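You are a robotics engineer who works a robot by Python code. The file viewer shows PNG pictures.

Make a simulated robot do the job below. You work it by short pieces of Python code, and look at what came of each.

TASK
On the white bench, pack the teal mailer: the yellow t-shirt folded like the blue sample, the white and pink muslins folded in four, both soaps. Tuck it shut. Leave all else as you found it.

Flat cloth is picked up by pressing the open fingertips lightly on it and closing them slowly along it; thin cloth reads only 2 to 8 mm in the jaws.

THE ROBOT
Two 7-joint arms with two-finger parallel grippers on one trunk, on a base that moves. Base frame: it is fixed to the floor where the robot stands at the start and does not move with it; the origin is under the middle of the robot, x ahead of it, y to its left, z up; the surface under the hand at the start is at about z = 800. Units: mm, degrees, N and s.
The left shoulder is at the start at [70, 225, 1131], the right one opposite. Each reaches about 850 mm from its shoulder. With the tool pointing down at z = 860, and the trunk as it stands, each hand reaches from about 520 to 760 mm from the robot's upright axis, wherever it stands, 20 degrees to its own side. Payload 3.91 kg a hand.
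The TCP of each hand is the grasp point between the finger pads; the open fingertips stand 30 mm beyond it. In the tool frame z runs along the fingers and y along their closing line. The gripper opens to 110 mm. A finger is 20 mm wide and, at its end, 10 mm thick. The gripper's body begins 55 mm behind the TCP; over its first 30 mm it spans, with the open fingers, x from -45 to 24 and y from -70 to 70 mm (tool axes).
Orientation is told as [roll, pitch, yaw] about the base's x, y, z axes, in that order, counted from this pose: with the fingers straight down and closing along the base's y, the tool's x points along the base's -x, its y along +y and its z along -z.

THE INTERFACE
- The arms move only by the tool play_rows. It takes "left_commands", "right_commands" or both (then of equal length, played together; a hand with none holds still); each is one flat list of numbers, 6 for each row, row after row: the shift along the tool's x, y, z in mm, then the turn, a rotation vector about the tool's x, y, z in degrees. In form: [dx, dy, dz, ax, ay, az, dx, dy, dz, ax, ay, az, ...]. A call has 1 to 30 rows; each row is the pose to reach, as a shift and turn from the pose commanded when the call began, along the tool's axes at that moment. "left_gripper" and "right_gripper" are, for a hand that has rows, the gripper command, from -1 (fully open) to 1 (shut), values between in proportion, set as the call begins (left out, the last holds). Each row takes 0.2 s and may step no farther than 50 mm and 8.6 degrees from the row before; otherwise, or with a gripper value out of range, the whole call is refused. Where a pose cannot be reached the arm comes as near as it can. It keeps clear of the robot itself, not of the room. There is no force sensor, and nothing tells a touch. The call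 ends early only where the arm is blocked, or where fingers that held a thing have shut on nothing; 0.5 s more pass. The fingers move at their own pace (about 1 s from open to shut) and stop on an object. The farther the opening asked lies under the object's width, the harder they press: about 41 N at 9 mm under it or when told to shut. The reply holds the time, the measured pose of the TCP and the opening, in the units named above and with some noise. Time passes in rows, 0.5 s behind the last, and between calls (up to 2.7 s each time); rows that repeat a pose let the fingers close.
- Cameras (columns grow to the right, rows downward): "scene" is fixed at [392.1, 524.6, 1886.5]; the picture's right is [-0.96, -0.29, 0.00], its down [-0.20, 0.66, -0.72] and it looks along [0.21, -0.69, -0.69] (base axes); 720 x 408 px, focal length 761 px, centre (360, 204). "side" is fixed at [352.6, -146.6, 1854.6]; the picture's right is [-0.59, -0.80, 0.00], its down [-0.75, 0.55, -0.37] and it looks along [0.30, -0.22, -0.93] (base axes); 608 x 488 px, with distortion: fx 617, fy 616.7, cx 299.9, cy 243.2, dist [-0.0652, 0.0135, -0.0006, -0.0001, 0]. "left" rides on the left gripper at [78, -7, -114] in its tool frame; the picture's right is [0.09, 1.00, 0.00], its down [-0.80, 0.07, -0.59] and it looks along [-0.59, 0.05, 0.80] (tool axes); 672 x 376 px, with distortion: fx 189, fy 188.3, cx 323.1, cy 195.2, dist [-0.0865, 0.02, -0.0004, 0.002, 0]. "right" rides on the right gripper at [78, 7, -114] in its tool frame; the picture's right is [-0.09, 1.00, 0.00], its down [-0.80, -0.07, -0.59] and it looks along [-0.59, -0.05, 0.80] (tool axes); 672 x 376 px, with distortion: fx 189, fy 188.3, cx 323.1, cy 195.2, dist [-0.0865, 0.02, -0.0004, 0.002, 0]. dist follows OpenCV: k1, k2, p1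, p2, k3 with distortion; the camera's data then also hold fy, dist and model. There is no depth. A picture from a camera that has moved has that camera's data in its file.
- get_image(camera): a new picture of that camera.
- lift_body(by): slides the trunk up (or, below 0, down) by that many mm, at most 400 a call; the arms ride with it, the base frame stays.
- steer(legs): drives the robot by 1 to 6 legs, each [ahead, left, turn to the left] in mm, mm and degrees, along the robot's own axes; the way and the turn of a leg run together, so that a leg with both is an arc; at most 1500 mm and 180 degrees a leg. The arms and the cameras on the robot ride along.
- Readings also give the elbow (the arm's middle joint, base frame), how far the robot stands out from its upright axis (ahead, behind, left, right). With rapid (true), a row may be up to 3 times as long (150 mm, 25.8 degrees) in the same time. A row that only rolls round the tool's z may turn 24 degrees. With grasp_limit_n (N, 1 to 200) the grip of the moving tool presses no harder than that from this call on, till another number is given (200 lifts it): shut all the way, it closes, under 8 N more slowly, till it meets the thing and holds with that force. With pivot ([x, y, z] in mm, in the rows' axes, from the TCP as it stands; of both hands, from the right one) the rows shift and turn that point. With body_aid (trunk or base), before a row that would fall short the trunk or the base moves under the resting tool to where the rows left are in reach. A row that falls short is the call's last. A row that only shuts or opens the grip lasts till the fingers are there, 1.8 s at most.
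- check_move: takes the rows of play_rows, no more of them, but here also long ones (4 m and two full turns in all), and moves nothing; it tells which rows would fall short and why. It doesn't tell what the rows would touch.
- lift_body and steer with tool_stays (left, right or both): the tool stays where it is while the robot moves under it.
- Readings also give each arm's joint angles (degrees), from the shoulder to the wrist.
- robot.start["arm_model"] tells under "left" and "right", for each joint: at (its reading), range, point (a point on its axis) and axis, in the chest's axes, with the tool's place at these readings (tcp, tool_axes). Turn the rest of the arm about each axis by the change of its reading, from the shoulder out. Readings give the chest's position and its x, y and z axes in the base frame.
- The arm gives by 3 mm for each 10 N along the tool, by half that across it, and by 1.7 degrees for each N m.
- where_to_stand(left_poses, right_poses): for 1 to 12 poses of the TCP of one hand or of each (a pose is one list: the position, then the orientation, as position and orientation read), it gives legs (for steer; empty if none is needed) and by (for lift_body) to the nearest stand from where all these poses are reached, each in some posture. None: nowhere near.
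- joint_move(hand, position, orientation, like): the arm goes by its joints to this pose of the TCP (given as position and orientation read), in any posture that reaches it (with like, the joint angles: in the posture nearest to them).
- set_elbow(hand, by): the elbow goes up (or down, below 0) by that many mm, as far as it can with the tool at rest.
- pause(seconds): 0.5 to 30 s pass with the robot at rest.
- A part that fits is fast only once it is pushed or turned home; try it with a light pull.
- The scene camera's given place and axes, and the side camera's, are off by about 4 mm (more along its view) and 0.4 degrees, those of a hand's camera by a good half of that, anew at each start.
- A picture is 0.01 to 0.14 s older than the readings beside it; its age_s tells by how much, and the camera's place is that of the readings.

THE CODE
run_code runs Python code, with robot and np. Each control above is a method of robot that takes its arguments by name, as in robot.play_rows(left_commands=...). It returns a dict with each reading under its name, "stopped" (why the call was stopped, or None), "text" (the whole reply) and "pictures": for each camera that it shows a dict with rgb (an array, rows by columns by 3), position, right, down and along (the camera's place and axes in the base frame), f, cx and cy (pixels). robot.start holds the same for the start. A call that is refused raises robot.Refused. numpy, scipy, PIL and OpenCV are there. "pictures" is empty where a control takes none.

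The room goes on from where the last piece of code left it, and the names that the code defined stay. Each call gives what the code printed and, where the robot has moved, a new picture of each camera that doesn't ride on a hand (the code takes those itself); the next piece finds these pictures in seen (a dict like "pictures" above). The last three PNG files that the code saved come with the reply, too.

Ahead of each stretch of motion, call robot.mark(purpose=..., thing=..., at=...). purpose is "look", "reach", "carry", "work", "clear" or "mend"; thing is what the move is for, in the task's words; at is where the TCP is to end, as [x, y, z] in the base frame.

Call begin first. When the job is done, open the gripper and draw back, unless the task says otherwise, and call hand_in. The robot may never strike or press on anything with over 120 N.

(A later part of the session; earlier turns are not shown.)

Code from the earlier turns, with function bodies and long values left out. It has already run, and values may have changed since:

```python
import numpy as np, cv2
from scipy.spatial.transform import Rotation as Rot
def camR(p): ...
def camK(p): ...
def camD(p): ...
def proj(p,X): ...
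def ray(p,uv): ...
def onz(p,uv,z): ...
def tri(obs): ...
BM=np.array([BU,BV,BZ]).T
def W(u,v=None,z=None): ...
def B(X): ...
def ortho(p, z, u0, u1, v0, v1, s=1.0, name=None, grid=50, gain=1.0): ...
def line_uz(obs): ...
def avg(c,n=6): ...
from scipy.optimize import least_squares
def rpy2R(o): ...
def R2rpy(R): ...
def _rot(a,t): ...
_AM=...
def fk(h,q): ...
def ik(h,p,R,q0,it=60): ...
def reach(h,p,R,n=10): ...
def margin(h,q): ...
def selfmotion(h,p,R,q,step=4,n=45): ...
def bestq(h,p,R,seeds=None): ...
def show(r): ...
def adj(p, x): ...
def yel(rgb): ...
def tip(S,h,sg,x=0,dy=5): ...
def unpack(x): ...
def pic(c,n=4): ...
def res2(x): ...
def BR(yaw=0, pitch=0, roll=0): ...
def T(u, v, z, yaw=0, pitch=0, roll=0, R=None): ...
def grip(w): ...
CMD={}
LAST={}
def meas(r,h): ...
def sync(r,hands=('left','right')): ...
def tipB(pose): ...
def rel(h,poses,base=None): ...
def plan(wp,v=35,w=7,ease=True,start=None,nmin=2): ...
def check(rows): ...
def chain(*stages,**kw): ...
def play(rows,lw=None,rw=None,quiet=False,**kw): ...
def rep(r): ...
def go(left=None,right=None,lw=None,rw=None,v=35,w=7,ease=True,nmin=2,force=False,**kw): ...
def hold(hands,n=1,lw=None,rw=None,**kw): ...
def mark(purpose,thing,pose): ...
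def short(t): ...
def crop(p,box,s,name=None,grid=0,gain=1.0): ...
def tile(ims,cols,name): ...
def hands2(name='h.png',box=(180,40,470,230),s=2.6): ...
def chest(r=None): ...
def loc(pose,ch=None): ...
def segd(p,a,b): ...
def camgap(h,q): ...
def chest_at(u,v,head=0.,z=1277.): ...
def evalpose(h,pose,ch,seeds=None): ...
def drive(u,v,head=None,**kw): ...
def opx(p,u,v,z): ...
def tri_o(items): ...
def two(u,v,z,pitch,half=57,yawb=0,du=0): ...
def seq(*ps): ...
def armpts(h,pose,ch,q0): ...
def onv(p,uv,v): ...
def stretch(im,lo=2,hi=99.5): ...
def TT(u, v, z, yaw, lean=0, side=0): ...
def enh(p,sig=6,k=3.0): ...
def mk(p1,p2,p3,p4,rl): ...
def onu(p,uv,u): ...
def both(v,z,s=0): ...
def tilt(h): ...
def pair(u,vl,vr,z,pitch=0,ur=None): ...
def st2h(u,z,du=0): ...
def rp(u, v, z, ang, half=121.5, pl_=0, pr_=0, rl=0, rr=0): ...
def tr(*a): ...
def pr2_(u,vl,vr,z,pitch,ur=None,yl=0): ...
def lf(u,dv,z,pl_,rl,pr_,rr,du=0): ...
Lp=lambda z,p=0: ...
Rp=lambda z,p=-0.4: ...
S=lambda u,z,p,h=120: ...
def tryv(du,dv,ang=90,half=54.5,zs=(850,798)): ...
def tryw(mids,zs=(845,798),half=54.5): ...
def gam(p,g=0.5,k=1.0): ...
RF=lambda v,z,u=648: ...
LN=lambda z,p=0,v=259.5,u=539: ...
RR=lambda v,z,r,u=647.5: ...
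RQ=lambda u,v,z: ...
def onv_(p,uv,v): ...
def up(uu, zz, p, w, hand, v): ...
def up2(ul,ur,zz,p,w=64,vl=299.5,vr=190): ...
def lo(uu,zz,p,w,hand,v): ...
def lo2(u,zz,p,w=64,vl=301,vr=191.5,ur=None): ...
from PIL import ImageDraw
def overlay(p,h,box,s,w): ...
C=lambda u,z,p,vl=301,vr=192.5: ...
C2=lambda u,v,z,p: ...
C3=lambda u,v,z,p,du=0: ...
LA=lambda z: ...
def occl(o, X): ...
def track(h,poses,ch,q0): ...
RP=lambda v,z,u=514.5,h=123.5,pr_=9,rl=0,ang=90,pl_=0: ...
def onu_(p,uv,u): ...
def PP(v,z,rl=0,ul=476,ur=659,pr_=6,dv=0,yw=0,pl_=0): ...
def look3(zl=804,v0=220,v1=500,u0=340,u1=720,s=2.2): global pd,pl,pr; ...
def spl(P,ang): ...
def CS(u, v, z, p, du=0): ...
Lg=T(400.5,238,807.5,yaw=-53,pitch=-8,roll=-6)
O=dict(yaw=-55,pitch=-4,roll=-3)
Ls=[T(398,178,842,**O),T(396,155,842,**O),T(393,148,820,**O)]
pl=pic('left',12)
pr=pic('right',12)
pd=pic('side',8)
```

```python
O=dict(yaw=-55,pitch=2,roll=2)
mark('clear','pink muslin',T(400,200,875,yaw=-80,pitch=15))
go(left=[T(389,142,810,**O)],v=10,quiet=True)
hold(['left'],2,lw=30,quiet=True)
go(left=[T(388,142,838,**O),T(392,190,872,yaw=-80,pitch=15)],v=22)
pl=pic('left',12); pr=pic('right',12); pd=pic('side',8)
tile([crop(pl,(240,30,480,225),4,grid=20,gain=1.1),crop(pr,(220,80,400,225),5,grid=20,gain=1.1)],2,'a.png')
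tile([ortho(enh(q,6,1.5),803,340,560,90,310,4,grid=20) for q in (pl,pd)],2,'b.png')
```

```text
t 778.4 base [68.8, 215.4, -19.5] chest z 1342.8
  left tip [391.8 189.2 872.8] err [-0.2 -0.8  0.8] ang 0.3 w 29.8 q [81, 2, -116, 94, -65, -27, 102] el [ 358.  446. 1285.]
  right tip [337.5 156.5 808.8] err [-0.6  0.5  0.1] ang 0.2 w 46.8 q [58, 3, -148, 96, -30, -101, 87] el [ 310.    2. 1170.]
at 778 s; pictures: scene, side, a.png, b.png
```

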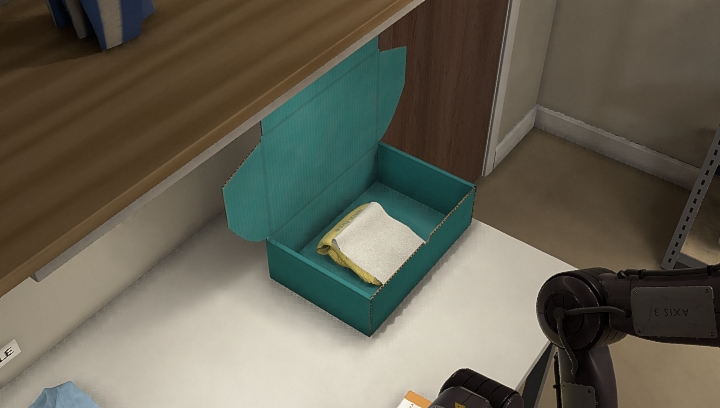

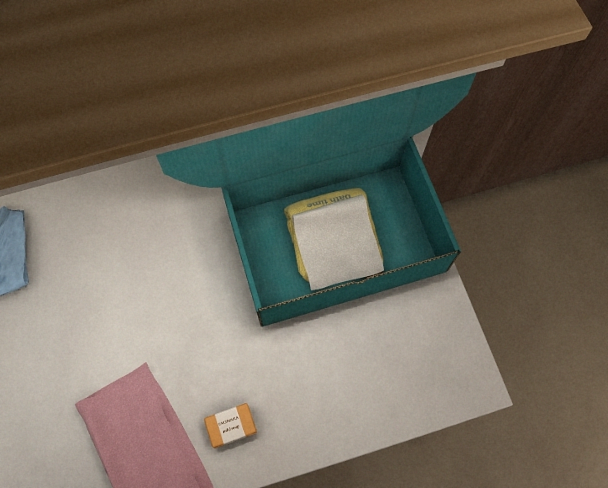

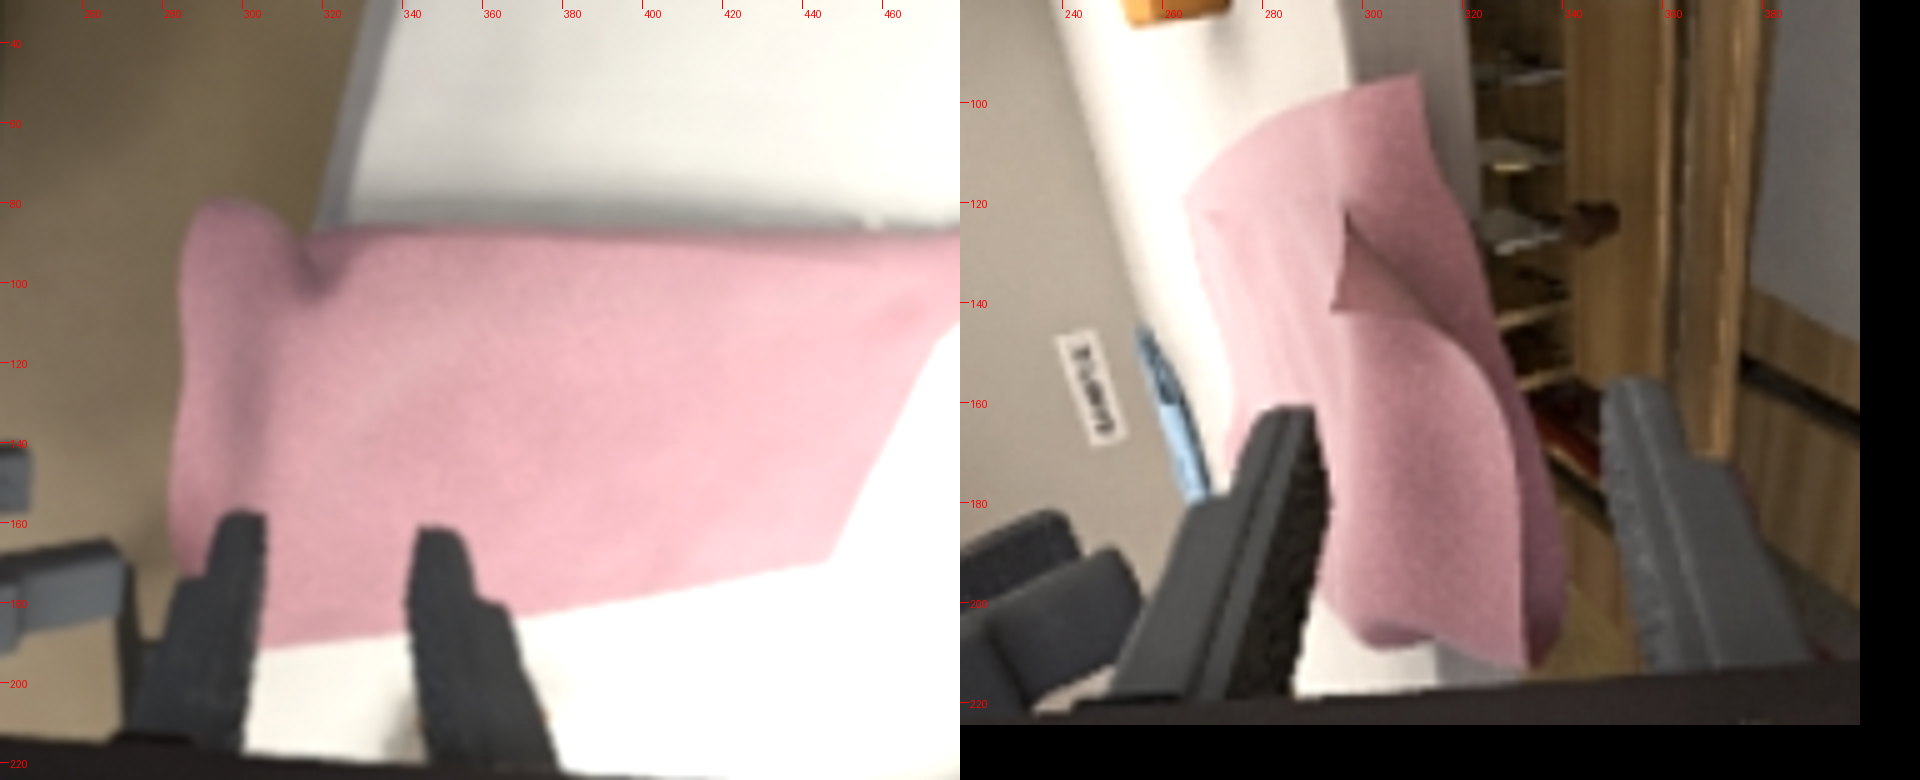

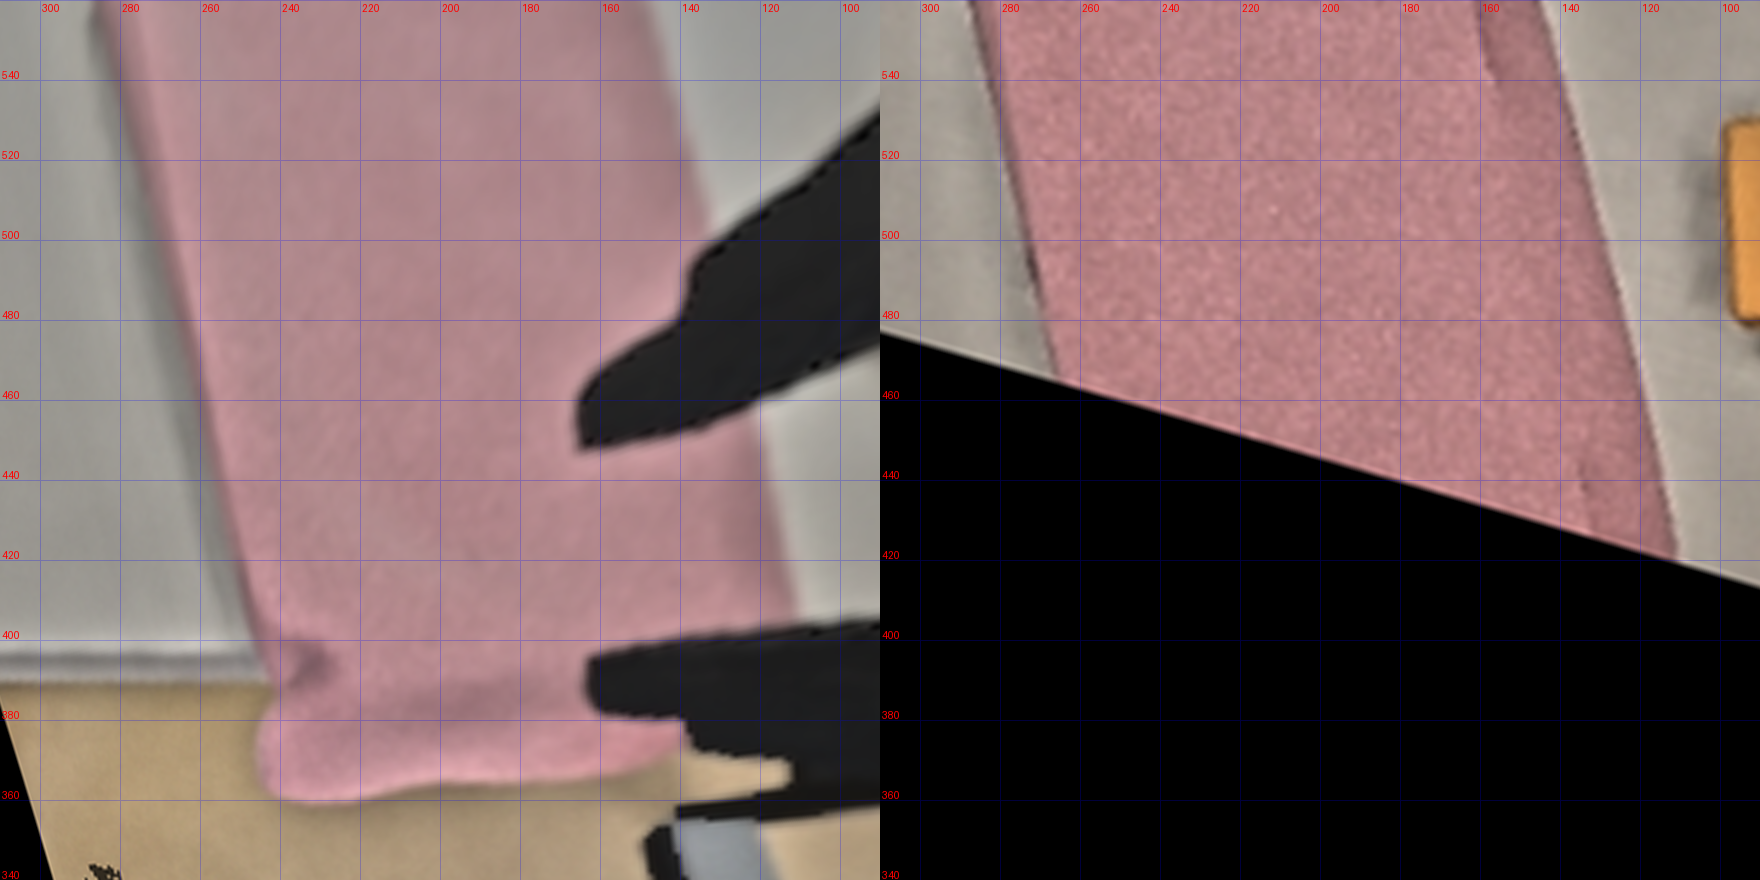

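```python
def RZ(P,ang):
    tip=P[0]+30*P[1][:,2]; R=Rot.from_euler('z',ang,degrees=True).as_matrix()@P[1]; return (tip-30*R[:,2],R)
def CP(u,v,z,p,rot=0,s=75.,a=8.5):
    c,sn=np.cos(np.radians(rot)),np.sin(np.radians(rot))
    L=spl(T(u-sn*s/2,v+c*s/2,z,yaw=-90,pitch=p),-a); R=spl(T(u+sn*s/2,v-c*s/2,z,yaw=90,pitch=p),-a)
    return {'left':RZ(L,rot),'right':RZ(R,rot)}
G=CP(392,183,806,62,rot=8)
for h in G: print(h,tipB(G[h]).round(1),B(G[h][0]-55*G[h][1][:,2]).round(1))
q0={'left':[[58,-4,-144,87,-61,-94,115]],'right':[[58,3,-148,96,-30,-101,87]]}
for bu,bv,hb,cz in ((-7,226,0,1342),(-50,125,8,1342),(-100,115,8,1342),(-150,110,8,1342),(-100,115,8,1280),(-100,115,8,1400),(-100,160,0,1342)):
    ch=chest_at(bu,bv,-19.5+hb,cz)
    print(bu,bv,hb,cz,[evalpose(h,G[h],ch,q0[h]) for h in G],[evalpose(h,CP(345,176,790,62,rot=8)[h],ch,q0[h])[:2] for h in G])
```

```text
left [386.8 220.1 806. ] [311.5 222.2 845.5]
right [397.2 145.9 806. ] [325.5 123.1 845.5]
-7 226 0 1342 ['8 [57, -8, -138, 81, -56, -88, 108]', '--'] ['11', '--']
-50 125 8 1342 ['--', '--'] ['--', '--']
-100 115 8 1342 ['40 [8, 21, -70, 80, 43, -23, -52]', '40 [9, 22, -71, 81, 43, -23, -51]'] ['--', '--']
-150 110 8 1342 ['43 [21, 21, -79, 73, 40, -28, -40]', '44 [21, 22, -80, 74, 39, -28, -39]'] ['40', '41']
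-100 115 8 1280 ['37 [12, 27, -75, 94, 47, -33, -55]', '38 [11, 28, -73, 95, 46, -32, -55]'] ['--', '--']
-100 115 8 1400 ['38 [13, 16, -78, 63, 44, -19, -41]', '39 [14, 17, -80, 64, 45, -19, -39]'] ['37', '37']
-100 160 0 1342 ['29 [11, 21, -77, 80, 54, -29, -49]', '46 [13, 24, -75, 81, 37, -22, -48]'] ['--', '45']
at 778 s; pictures: none, as the robot has not moved
```

```python
mark('reach','pink muslin',G['right'])
r=drive(-128,112,-11.5)
pre=CP(338,176,792,62,rot=8)
mid={'left':T(320,205,850,yaw=-84,pitch=42),'right':RZ(T(280,105,800,yaw=90,pitch=63),12)}
rows=plan(seq(mid,pre),v=28,w=7); print(len(rows['left']),check(rows))
for h in rows: print(h,check({h:rows[h]})[:200])
```

```text
base uv [-128.   108.3] heading -11.2
t 780.4 base [-84.5, 144.8, -11.2] chest z 1342.8
  left tip [272.4 130.8 873. ] err [0. 0. 0.] ang 0.0 w 29.8 q [81, 2, -116, 94, -65, -26, 102] el [ 202.  380. 1285.]
  right tip [223.2  90.7 808.8] err [0. 0. 0.] ang 0.0 w 46.8 q [58, 3, -148, 96, -30, -101, 87] el [ 219.  -67. 1170.]
9 right hand would fall short: row 5, 6, 7, 8, 9 (row 5: joint 3 at its end (1 is at the shoulder); short by 9.0 mm and 1.0 degrees; another posture of the arm reaches the last pose; with body_aid the robot looks for a place from which the rows are in reach)
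left every row is in reach
right right hand would fall short: row 5, 6, 7, 8, 9 (row 5: joint 3 at its end (1 is at the shoulder); short by 9.0 mm and 1.0 degrees; another posture of the arm reaches the last pose; with body_aid the r
at 780 s; pictures: scene, side
```

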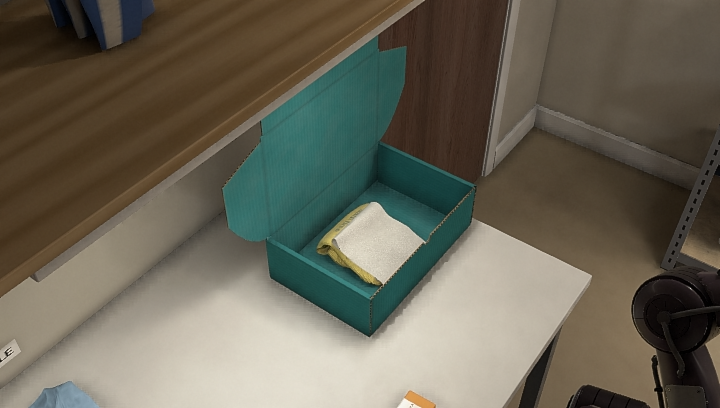

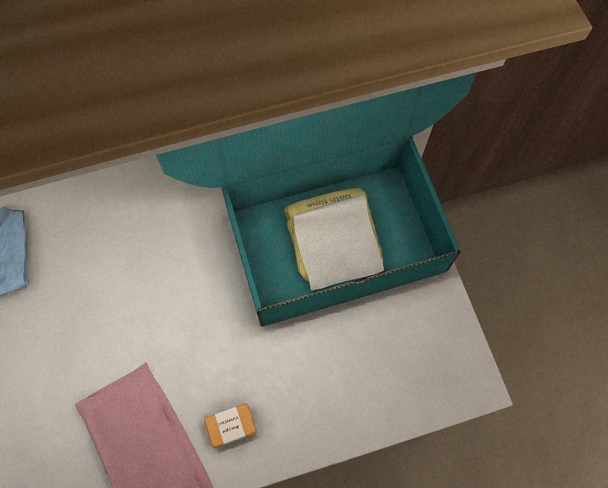

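```python
import os
ps=pic('scene',3); pd=pic('side',3); pl=pic('left',3); pr=pic('right',3)
from PIL import Image
def sv(p,name,s=2):
    im=Image.fromarray(np.clip(p['rgb'],0,255).astype(np.uint8)); im=im.resize((int(im.width*s),int(im.height*s)),Image.LANCZOS); 
    if name: im.save(name)
    return im
sv(ps,'a.png'); sv(pd,'b.png',1.6)
a=sv(pl,None,1.6); b=sv(pr,None,1.6); c=Image.new('RGB',(a.width,a.height*2)); c.paste(a,(0,0)); c.paste(b,(0,a.height)); c.save('c.png')
rep(LAST['r'])
```

```text
t 780.4 base [-84.5, 144.8, -11.2] chest z 1342.8
  left tip [272.4 130.8 873. ] err [0. 0. 0.] ang 0.0 w 29.8 q [81, 2, -116, 94, -65, -26, 102] el [ 202.  380. 1285.]
  right tip [223.2  90.7 808.8] err [0. 0. 0.] ang 0.0 w 46.8 q [58, 3, -148, 96, -30, -101, 87] el [ 219.  -67. 1170.]
at 780 s; pictures: a.png, b.png, c.png
```

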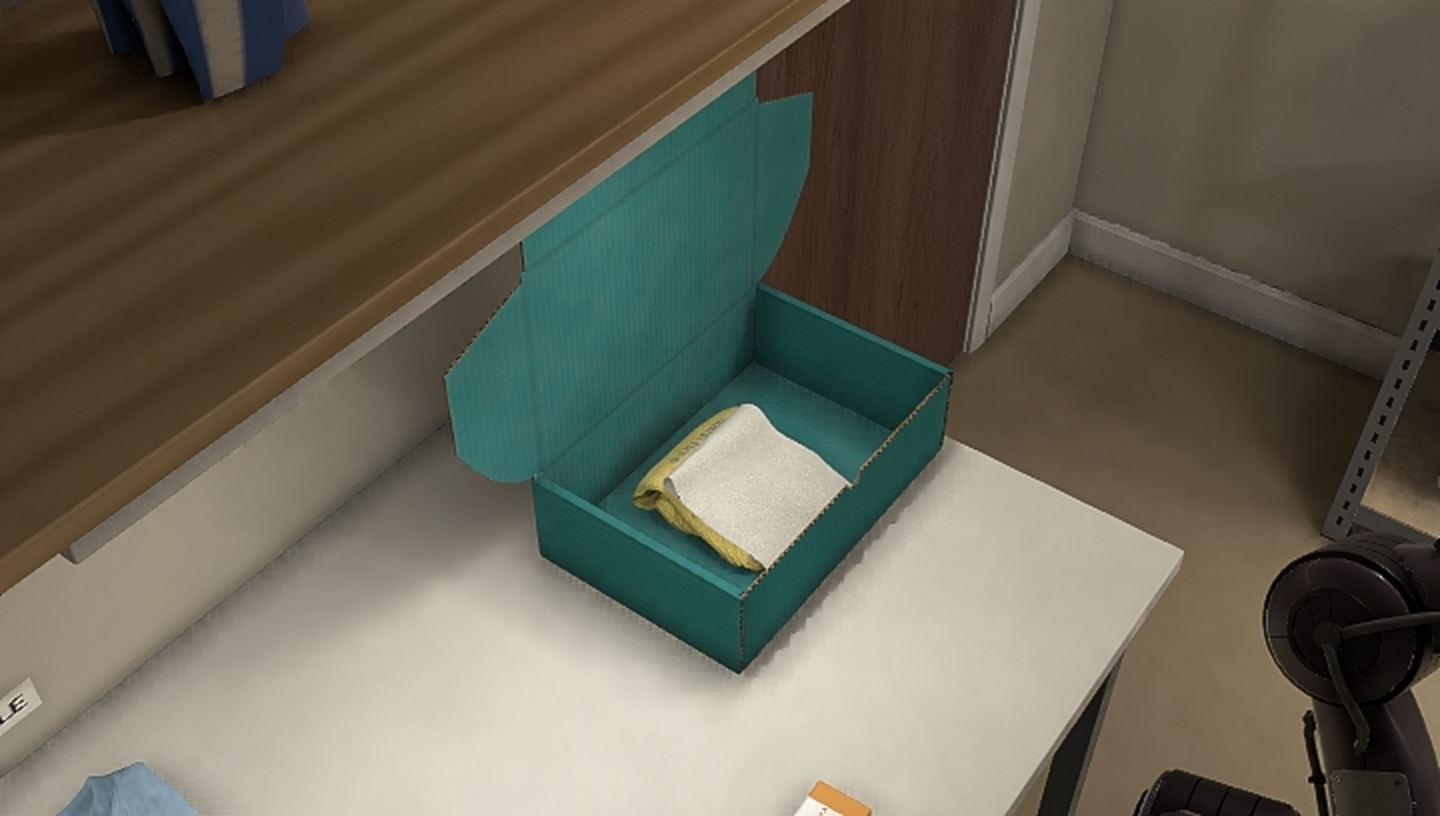

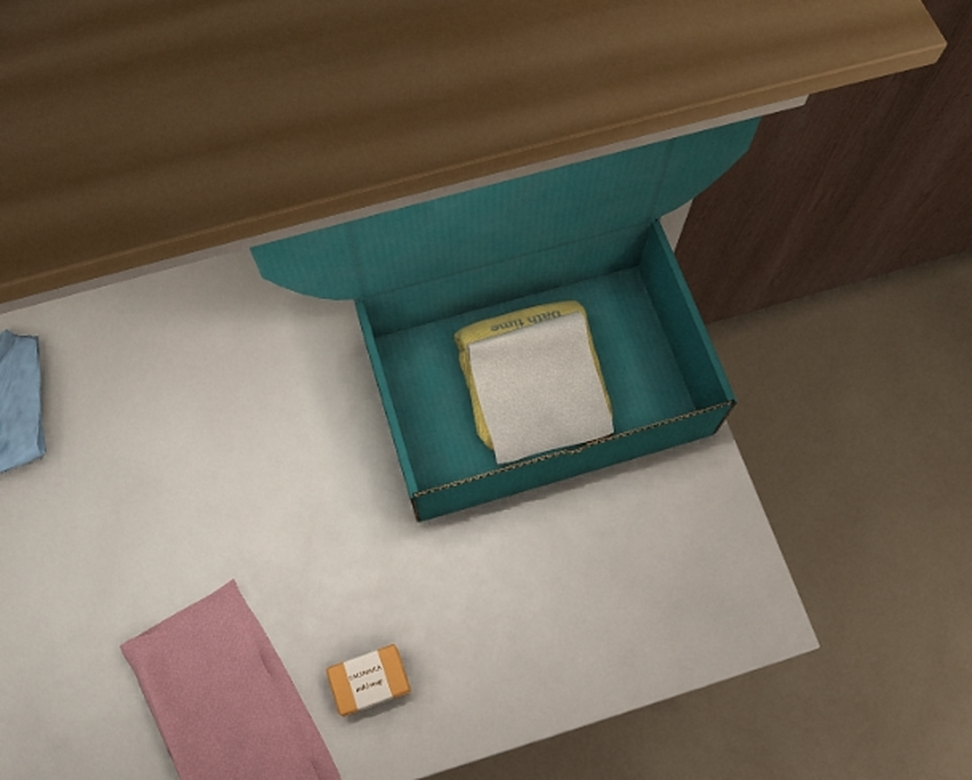

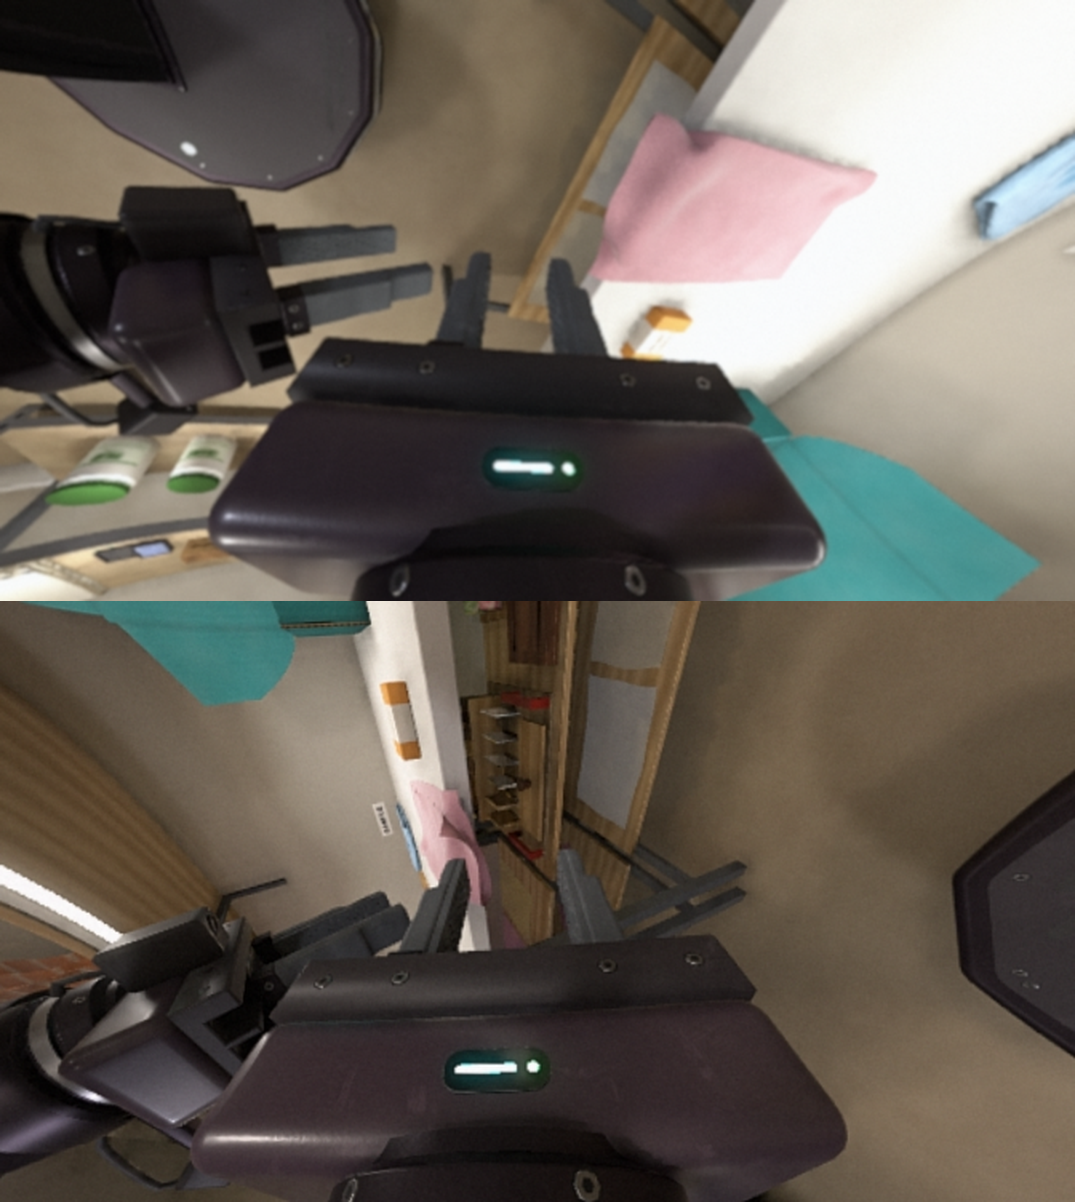

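```python
G=CP(392,183,806,62,rot=8); pre=CP(338,176,792,62,rot=8)
def elb(h,q):
    c,Rc=chest(); t,Rr,pts,axs=fk(h,q); return B(c+Rc@pts[3])
for h in ('right','left'):
    q=np.array(LAST['r'][h+'_joint angles']); p,R=loc(CMD[h]); q,e=ik(h,p,R,q)
    sm=selfmotion(h,p,R,q,8,30)
    print(h,'now',q.round(),elb(h,q).round())
    for x in sm[::2]: print('   ',x.round().astype(int).tolist(),round(margin(h,x).min()),round(camgap(h,x)),elb(h,x).round())
h='right'
p,R=loc(pre[h]); q,e=ik(h,p,R,[15,22,-75,78,40,-25,-45]); print(e)
for x in selfmotion(h,p,R,q,8,30)[::2]: print('   ',x.round().astype(int).tolist(),round(margin(h,x).min()),round(camgap(h,x)),elb(h,x).round())
```

```text
right now [  57.    3. -145.   94.  -40. -101.   95.] [ 216.  -69. 1165.]
    [57, 3, -145, 94, -40, -101, 95] 2 120 [ 216.  -69. 1165.]
    [54, 4, -141, 93, -52, -102, 103] 6 126 [ 208.  -75. 1154.]
    [51, 5, -137, 90, -64, -104, 112] 10 130 [ 199.  -80. 1143.]
    [47, 6, -132, 87, -76, -107, 120] 8 132 [ 186.  -87. 1129.]
left now [  80.    1. -116.   93.  -64.  -26.  102.] [ 203.  380. 1284.]
    [80, 1, -116, 93, -64, -26, 102] 20 169 [ 203.  380. 1284.]
    [73, 5, -107, 92, -70, -33, 96] 14 165 [ 191.  396. 1248.]
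    [65, 7, -98, 91, -76, -40, 91] 8 159 [ 174.  406. 1213.]
    [57, 9, -89, 90, -81, -47, 86] 3 152 [ 155.  409. 1180.]
    [88, -3, -124, 95, -58, -20, 107] 20 171 [ 209.  358. 1320.]
    [95, -9, -132, 96, -51, -14, 113] 14 171 [ 210.  330. 1353.]
    [101, -15, -139, 97, -43, -9, 120] 8 168 [ 204.  298. 1382.]
0.036178606492807186
    [10, 23, -78, 80, 49, -24, -48] 35 142 [  42. -190. 1065.]
    [3, 21, -68, 81, 45, -19, -55] 39 149 [  11. -184. 1057.]
    [-3, 17, -57, 81, 40, -14, -62] 40 155 [ -20. -173. 1052.]
    [-9, 13, -48, 82, 34, -10, -69] 36 160 [ -50. -156. 1049.]
    [-14, 8, -38, 83, 27, -6, -77] 31 164 [ -78. -134. 1049.]
    [-18, 1, -29, 84, 20, -4, -85] 24 167 [-102. -107. 1053.]
    [-21, -6, -21, 84, 13, -2, -93] 17 168 [-120.  -76. 1059.]
    [-24, -13, -12, 85, 5, -1, -101] 10 168 [-133.  -43. 1068.]
    [-25, -20, -4, 85, -2, 0, -110] 3 167 [-139.   -9. 1080.]
    [17, 24, -89, 79, 52, -29, -41] 32 135 [  73. -191. 1075.]
    [24, 25, -100, 78, 55, -35, -34] 29 126 [ 102. -188. 1086.]
    [31, 24, -110, 78, 57, -41, -27] 27 117 [ 130. -180. 1099.]
    [38, 22, -121, 78, 58, -47, -20] 26 108 [ 156. -168. 1114.]
    [45, 19, -131, 78, 58, -53, -12] 16 98 [ 180. -153. 1129.]
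    [51, 16, -140, 78, 56, -59, -2] 7 90 [ 200. -134. 1146.]
at 780 s; pictures: none, as the robot has not moved
```

```python
c,Rc=chest()
def tipq(h,q):
    t,Rr,pts,axs=fk(h,q); return B(c+Rc@(t+30*Rr[:,2])), B(Rc@Rr[:,2])
q0=np.array(LAST['r']['right_joint angles']); q1=np.array([10,23,-78,80,49,-24,-48.])
for s in np.linspace(0,1,9):
    t,d=tipq('right',q0*(1-s)+q1*s); print(round(s,2),t.round(),d.round(2))
print('R now',(BM.T@CMD['right'][1]).round(2))
rows=plan({'left':[pre['left']],'right':[pre['right']]},30,7)
print(len(rows['right'])); print(check(rows))
print(track('right',rows['right'],chest(),q0))
```

```text
0.0 [221.  92. 810.] [ 0.89  0.13 -0.43]
0.12 [180. 121. 772.] [ 0.77  0.06 -0.63]
0.25 [147. 162. 749.] [ 0.62  0.07 -0.78]
0.38 [133. 207. 741.] [ 0.49  0.16 -0.86]
0.5 [144. 246. 744.] [ 0.43  0.27 -0.86]
0.62 [180. 265. 754.] [ 0.46  0.37 -0.81]
0.75 [233. 256. 766.] [ 0.56  0.42 -0.72]
0.88 [293. 214. 780.] [ 0.7   0.38 -0.6 ]
1.0 [345. 141. 795.] [ 0.85  0.26 -0.46]
R now [[ 0.14 -0.43  0.89]
 [-0.99 -0.06  0.13]
 [-0.   -0.9  -0.44]]
9
left hand would fall short: row 6, 7 (row 6: the arm would meet the other arm; short by 18.0 mm and 7.0 degrees; another posture of the arm reaches the last pose; with body_aid the robot looks for a place from which the rows are in reach)
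right hand would fall short: row 4, 5, 6, 7, 8, 9 (row 4: joint 3 at its end (1 is at the shoulder); short by 8.0 mm and 1.0 degrees; another posture of the arm reaches the last pose; with body_aid the robot looks for a place from which the rows are in reach)
([11, 8, 4, -1, -1, -1, -1, 23, 29], array([ 23.95380542,  24.65382015, -99.25544059,  78.2882648 ,
        54.9423915 , -34.34124444, -34.59983704]))
at 780 s; pictures: scene, side
```

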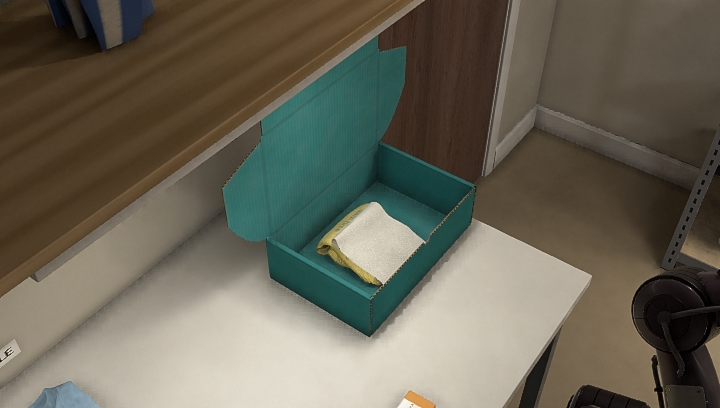

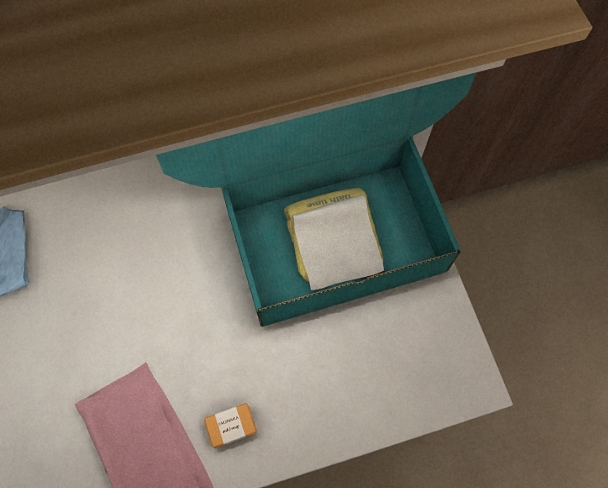

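```python
def optpath(h,q0,q1,Pa,Pb,N=12,wq=1.0,mg=10):
    pa,Ra=loc(Pa); pb,Rb=loc(Pb)
    rv=Rot.from_matrix(Ra.T@Rb).as_rotvec()
    rg=_AM[h]['rg']
    def res(x):
        Q=np.r_[[q0],x.reshape(N,7),[q1]]; out=[]
        F=[fk(h,q)[:2] for q in Q]
        for i in range(N+1):
            out+=list((F[i+1][0]-F[i][0])*1.0)+list(Rot.from_matrix(F[i][1].T@F[i+1][1]).as_rotvec(degrees=True)*4)+list((Q[i+1]-Q[i])*wq)
        for q in Q[1:-1]: out+=list(np.maximum(0,mg-margin(h,q))*5)
        return np.array(out)
    x0=np.array([q0+(q1-q0)*(i+1)/(N+1) for i in range(N)]).ravel()
    s=least_squares(res,x0,max_nfev=30)
    return np.r_[[q0],s.x.reshape(N,7),[q1]]
q0=np.array(LAST['r']['right_joint angles']); q0,e=ik('right',*loc(CMD['right']),q0)
q1,e=ik('right',*loc(pre['right']),[38,22,-121,78,58,-47,-20])
Q=optpath('right',q0,q1,CMD['right'],pre['right'])
for q in Q:
    t,d=tipq('right',q); print(q.round().astype(int).tolist(),t.round(),d.round(2))
def q2pose(h,q):
    t,Rr,_,_=fk(h,q); return (c+Rc@t,Rc@Rr)
PQ=[q2pose('right',q) for q in Q[1:-1]]+[pre['right']]
print(check({'right':PQ}))
```

```text
[57, 3, -145, 94, -40, -101, 95] [223.  91. 809.] [ 0.89  0.13 -0.44]
[56, 6, -138, 94, -40, -99, 88] [233. 100. 811.] [ 0.88  0.07 -0.48]
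[57, 7, -137, 95, -33, -96, 80] [244. 106. 810.] [ 0.86  0.04 -0.51]
[59, 8, -137, 95, -24, -92, 71] [254. 112. 808.] [ 0.85  0.03 -0.53]
[60, 9, -137, 94, -15, -90, 62] [265. 118. 806.] [ 0.83  0.02 -0.55]
[60, 10, -137, 94, -6, -87, 53] [276. 123. 803.] [ 0.82  0.02 -0.57]
[60, 11, -137, 93, 4, -84, 42] [287. 128. 801.] [ 0.81  0.03 -0.59]
[59, 13, -137, 91, 15, -81, 32] [298. 132. 798.] [ 0.8   0.05 -0.6 ]
[58, 14, -137, 89, 25, -77, 22] [307. 134. 795.] [ 0.8   0.08 -0.6 ]
[56, 15, -137, 87, 35, -73, 12] [316. 136. 793.] [ 0.8   0.11 -0.59]
[53, 16, -136, 85, 44, -68, 3] [324. 138. 792.] [ 0.81  0.15 -0.57]
[48, 18, -132, 82, 51, -62, -6] [332. 138. 791.] [ 0.82  0.19 -0.54]
[44, 20, -127, 80, 55, -55, -14] [338. 139. 791.] [ 0.83  0.23 -0.51]
[38, 22, -121, 78, 58, -47, -20] [343. 139. 792.] [ 0.84  0.27 -0.46]
right hand would fall short: row 5 (row 5: the arm would meet the other arm; short by 5.0 mm and 1.0 degrees; another posture of the arm reaches the last pose; with body_aid the robot looks for a place from which the rows are in reach)
at 780 s; pictures: scene, side
```

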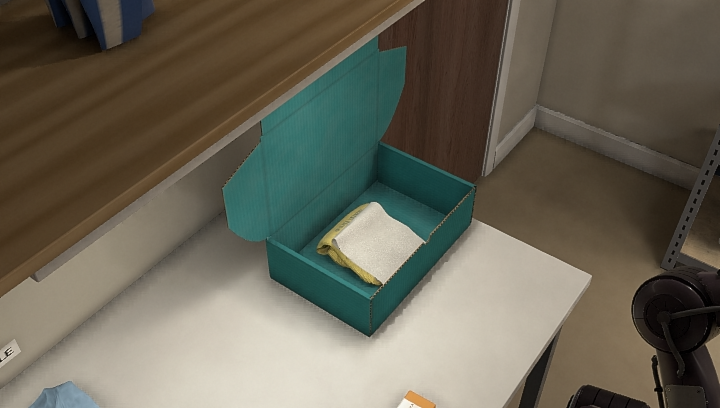

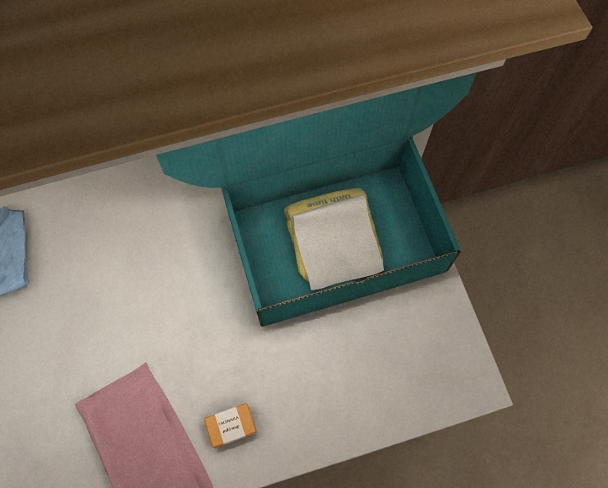

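```python
mid=CP(305,200,815,55,rot=8)['left']
rl=plan({'left':[mid,pre['left']]},30,7,nmin=len(PQ))
print(len(rl['left']),len(PQ))
rows={'left':rl['left'],'right':PQ}
t=check(rows); print(t)
if 'every row is in reach' in t and len(rl['left'])==len(PQ):
    mark('reach','pink muslin',G['right'])
    play(rows,lw=56,rw=56,grasp_limit_n=200)
    pl=pic('left',6); pr=pic('right',6)
    tile([crop(enh(pl,6,1.5),(200,40,480,225),4,grid=20),crop(enh(pr,6,1.5),(170,40,450,225),4,grid=20)],1,'a.png')
```

```text
13 13
right hand would fall short: row 11 (row 11: joint 3 at its end (1 is at the shoulder); short by 6.0 mm and 2.0 degrees; another posture of the arm reaches the last pose; with body_aid the robot looks for a place from which the rows are in reach)
at 780 s; pictures: scene, side
```

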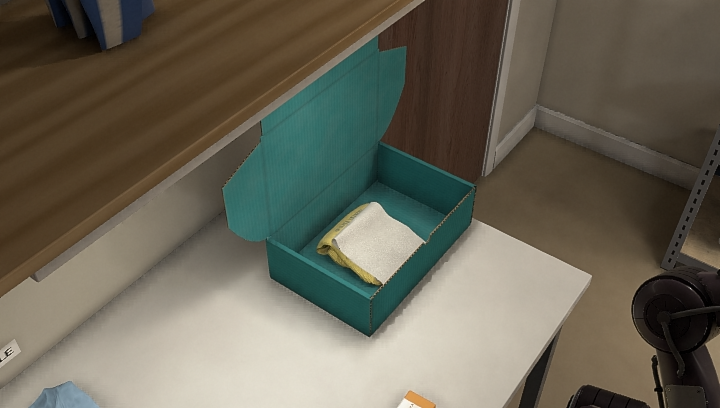

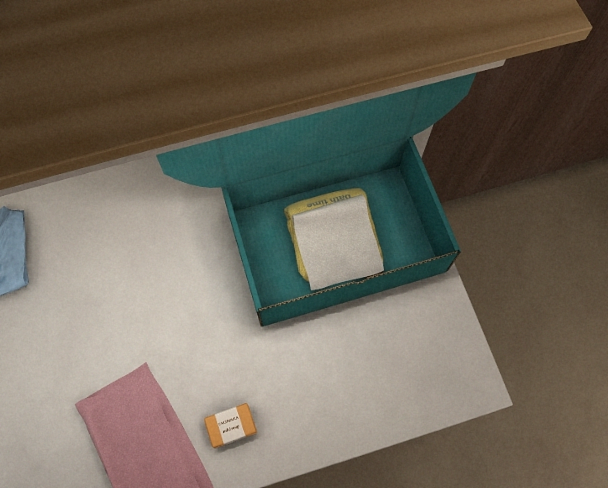

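```python
mark('reach','pink muslin',G['right'])
r=play({h:rows[h][:10] for h in rows},lw=56,rw=56,grasp_limit_n=200)
r=robot.set_elbow(hand='right',by=-70); LAST['r']=r; print(r['stopped']); rep(r)
rest={h:rows[h][10:] for h in rows}
t=check(rest); print(t)
if 'every row is in reach' in t:
    play(rest)
    pl=pic('left',6); pr=pic('right',6)
    tile([crop(enh(pl,6,1.5),(200,40,480,225),4,grid=20),crop(enh(pr,6,1.5),(170,40,450,225),4,grid=20)],1,'a.png')
```

```text
t 784.4 base [-84.5, 144.8, -11.2] chest z 1342.5
  left tip [300.4 238.1 814.1] err [-0.1  1.   0.1] ang 0.4 w 55.8 q [62, 20, -147, 94, 50, -64, 5] el [ 137.  470. 1192.]
  right tip [324.2 138.  791.8] err [-0.2  0.4 -0. ] ang 0.1 w 55.8 q [69, 3, -147, 89, -13, -75, 70] el [ 246.  -63. 1219.]
None
t 786.0 base [-84.5, 144.9, -11.2] chest z 1343.7
  left tip [300.2 237.9 814.2] err [-0.3  0.8  0.2] ang 0.4 w 55.8 q [61, 19, -146, 94, 50, -64, 6] el [ 137.  470. 1192.]
  right tip [324.4 137.2 792. ] err [-0.  -0.3  0.1] ang 0.2 w 55.8 q [52, 17, -135, 85, 45, -68, 1] el [ 203. -139. 1153.]
every row is in reach
t 787.3 base [-84.5, 144.9, -11.2] chest z 1342.1
  left tip [333.  213.6 791.8] err [ 0.2  0.5 -0.2] ang 0.3 w 55.8 q [51, 15, -140, 78, 56, -59, -3] el [ 115.  440. 1145.]
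  right tip [344.1 138.7 791.6] err [ 0.9 -0.2 -0.4] ang 0.2 w 55.8 q [50, 16, -138, 78, 57, -58, -5] el [ 196. -139. 1142.]
at 787 s; pictures: scene, side, a.png
```

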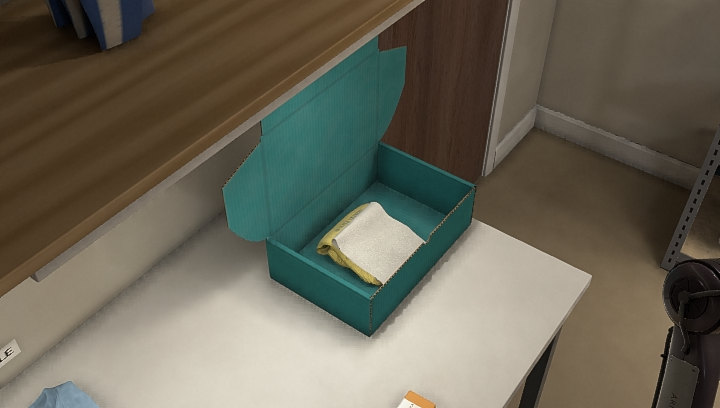

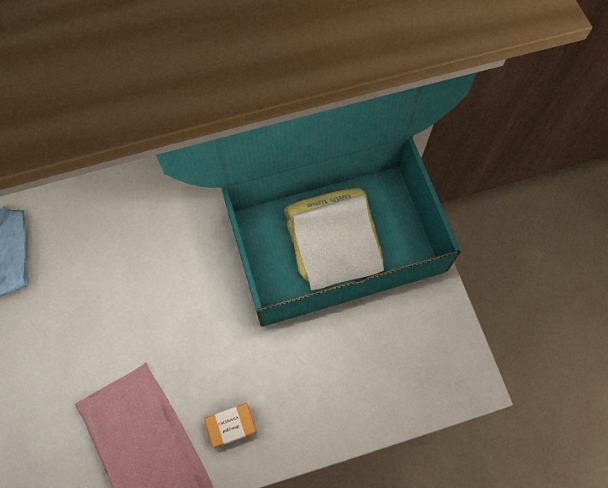

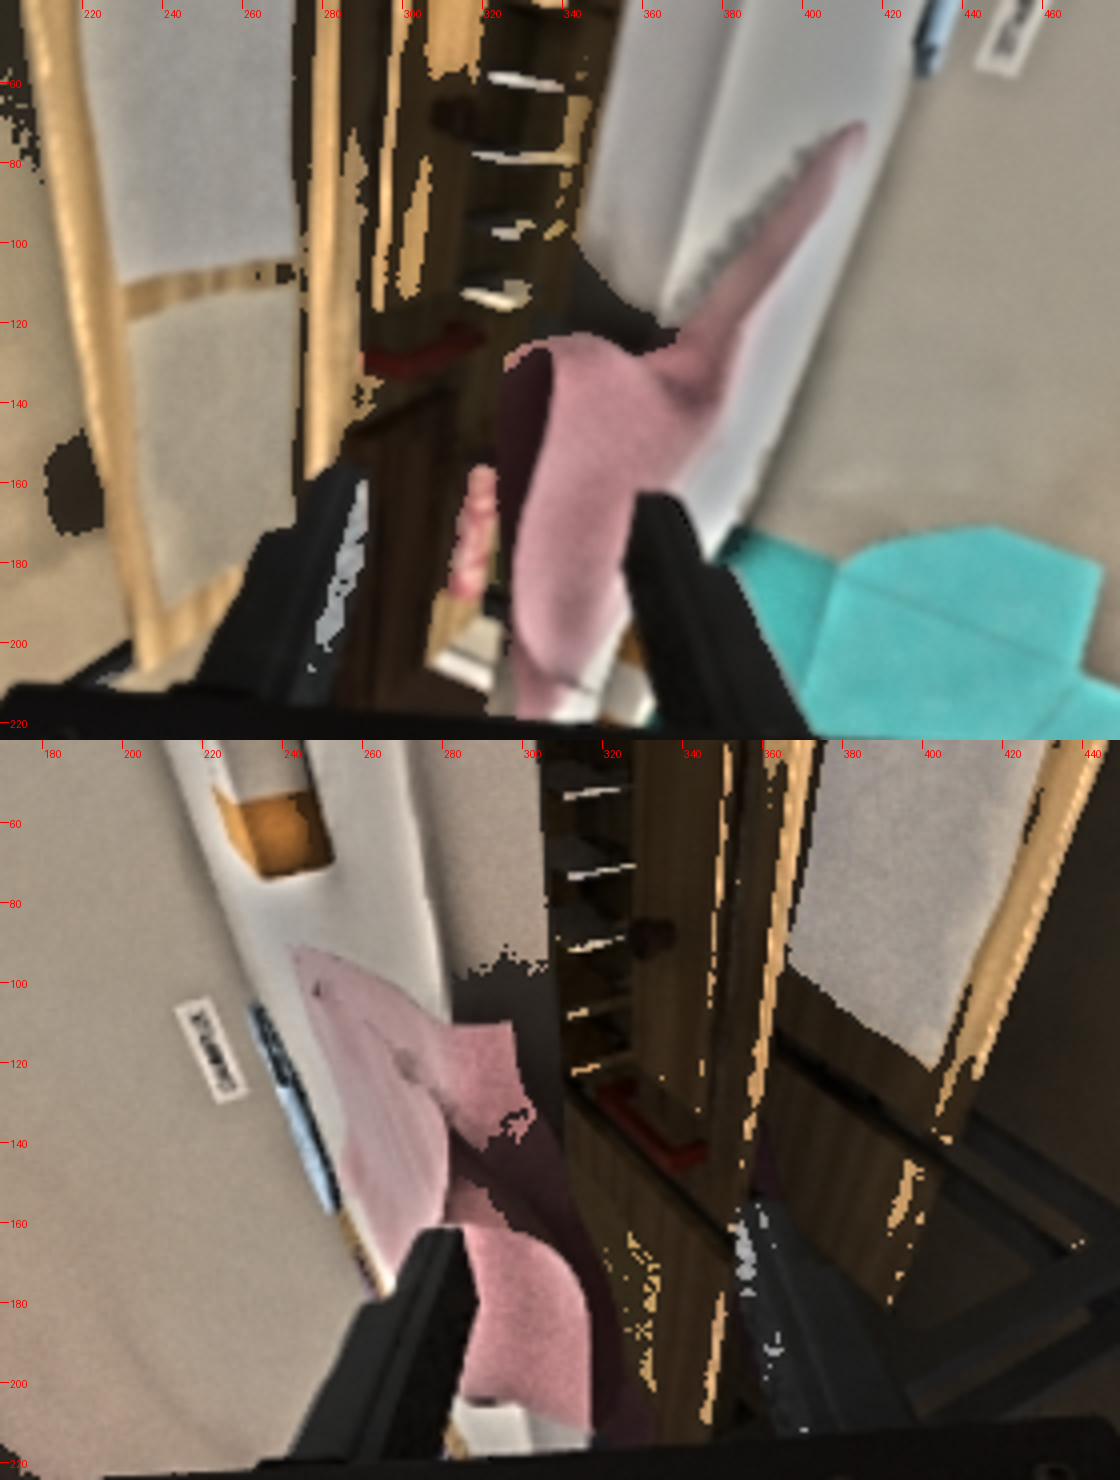

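```python
pl=pic('left',16); pr=pic('right',16)
def gam(p,g=.6):
    q=dict(p); q['rgb']=(255*(np.asarray(p['rgb'],float)/255).clip(0,1)**g).astype(np.uint8); return q
tile([crop(gam(pl),(260,80,420,225),6,grid=20),crop(gam(pr),(220,80,380,225),6,grid=20)],2,'a.png')
PRE1={'l':pl,'r':pr}
```

```text
at 787 s; pictures: a.png
```

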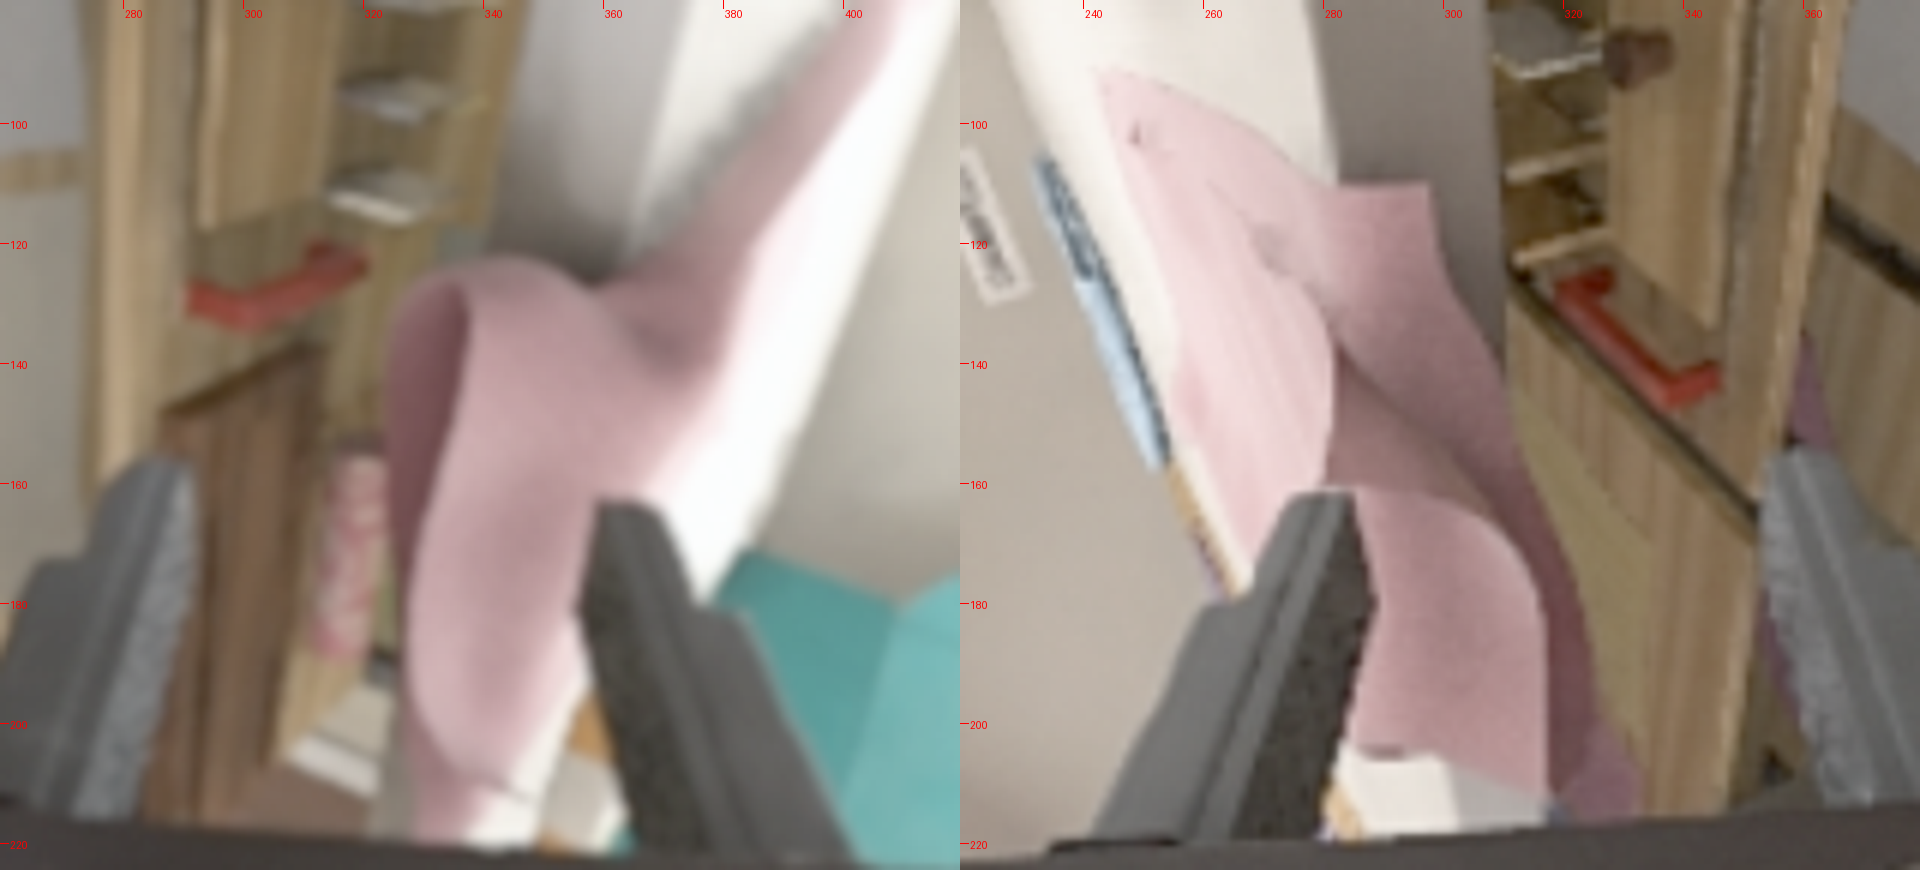

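```python
tr((pl,(349,213)),(pr,(280,161)))
tr((pl,(328,185)),(pr,(312,172)))
tr((pl,(328,185)),(pr,(316,180)))
tr((pl,(330,128)),(pr,(325,215)))
for uv in [(298,110),(300,125),(310,143)]:
    print(uv,[B(onz(pr,uv,z)).round() for z in (800,795,790)])
for uv in [(274,124),(281,135),(280,160)]:
    print(uv,[B(onz(pr,uv,z)).round() for z in (805,810,815,820)])
def draw(p,box,s,pts,name=None,cols=None):
    im=crop(p,box,s,'/tmp/x.png',grid=20); d=ImageDraw.Draw(im)
    for i,X in enumerate(pts):
        uv=proj(p,W(np.array(X,float))); x=(uv[0]-box[0]+.5)*s; y=(uv[1]-box[1]+.5)*s
        d.ellipse([x-3,y-3,x+3,y+3],fill=(cols[i] if cols else (0,0,255)))
    return im
def padpts(P,w=0):
    tip=P[0]+30*P[1][:,2]; R=P[1]; return [B(tip+a*10*R[:,0]-b*R[:,2]+w/2*R[:,1]) for a in(-1,1) for b in (0,20)]
pts=padpts(G['left'])+padpts(G['right'])
tile([draw(gam(pl),(260,80,420,225),6,pts),draw(gam(pr),(220,80,380,225),6,pts)],2,'a.png')
```

```text
[378. 142. 817.] [0.3, 0.3] from hand 43
[376. 171. 784.] [1.0, 1.0] from hand 46
[368. 176. 786.] [0.5, 0.5] from hand 45
[360. 242. 779.] [0.4, 0.4] from hand 105
(298, 110) [array([357.,  87., 800.]), array([370.,  94., 795.]), array([383., 101., 790.])]
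(300, 125) [array([357.,  99., 800.]), array([370., 107., 795.]), array([383., 115., 790.])]
(310, 143) [array([342., 105., 800.]), array([353., 114., 795.]), array([364., 123., 790.])]
(274, 124) [array([416., 126., 805.]), array([394., 113., 810.]), array([372., 101., 815.]), array([350.,  88., 820.])]
(281, 135) [array([398., 129., 805.]), array([378., 116., 810.]), array([358., 103., 815.]), array([338.,  89., 820.])]
(280, 160) [array([431., 185., 805.]), array([407., 165., 810.]), array([383., 145., 815.]), array([359., 125., 820.])]
at 787 s; pictures: x.png, a.png
```

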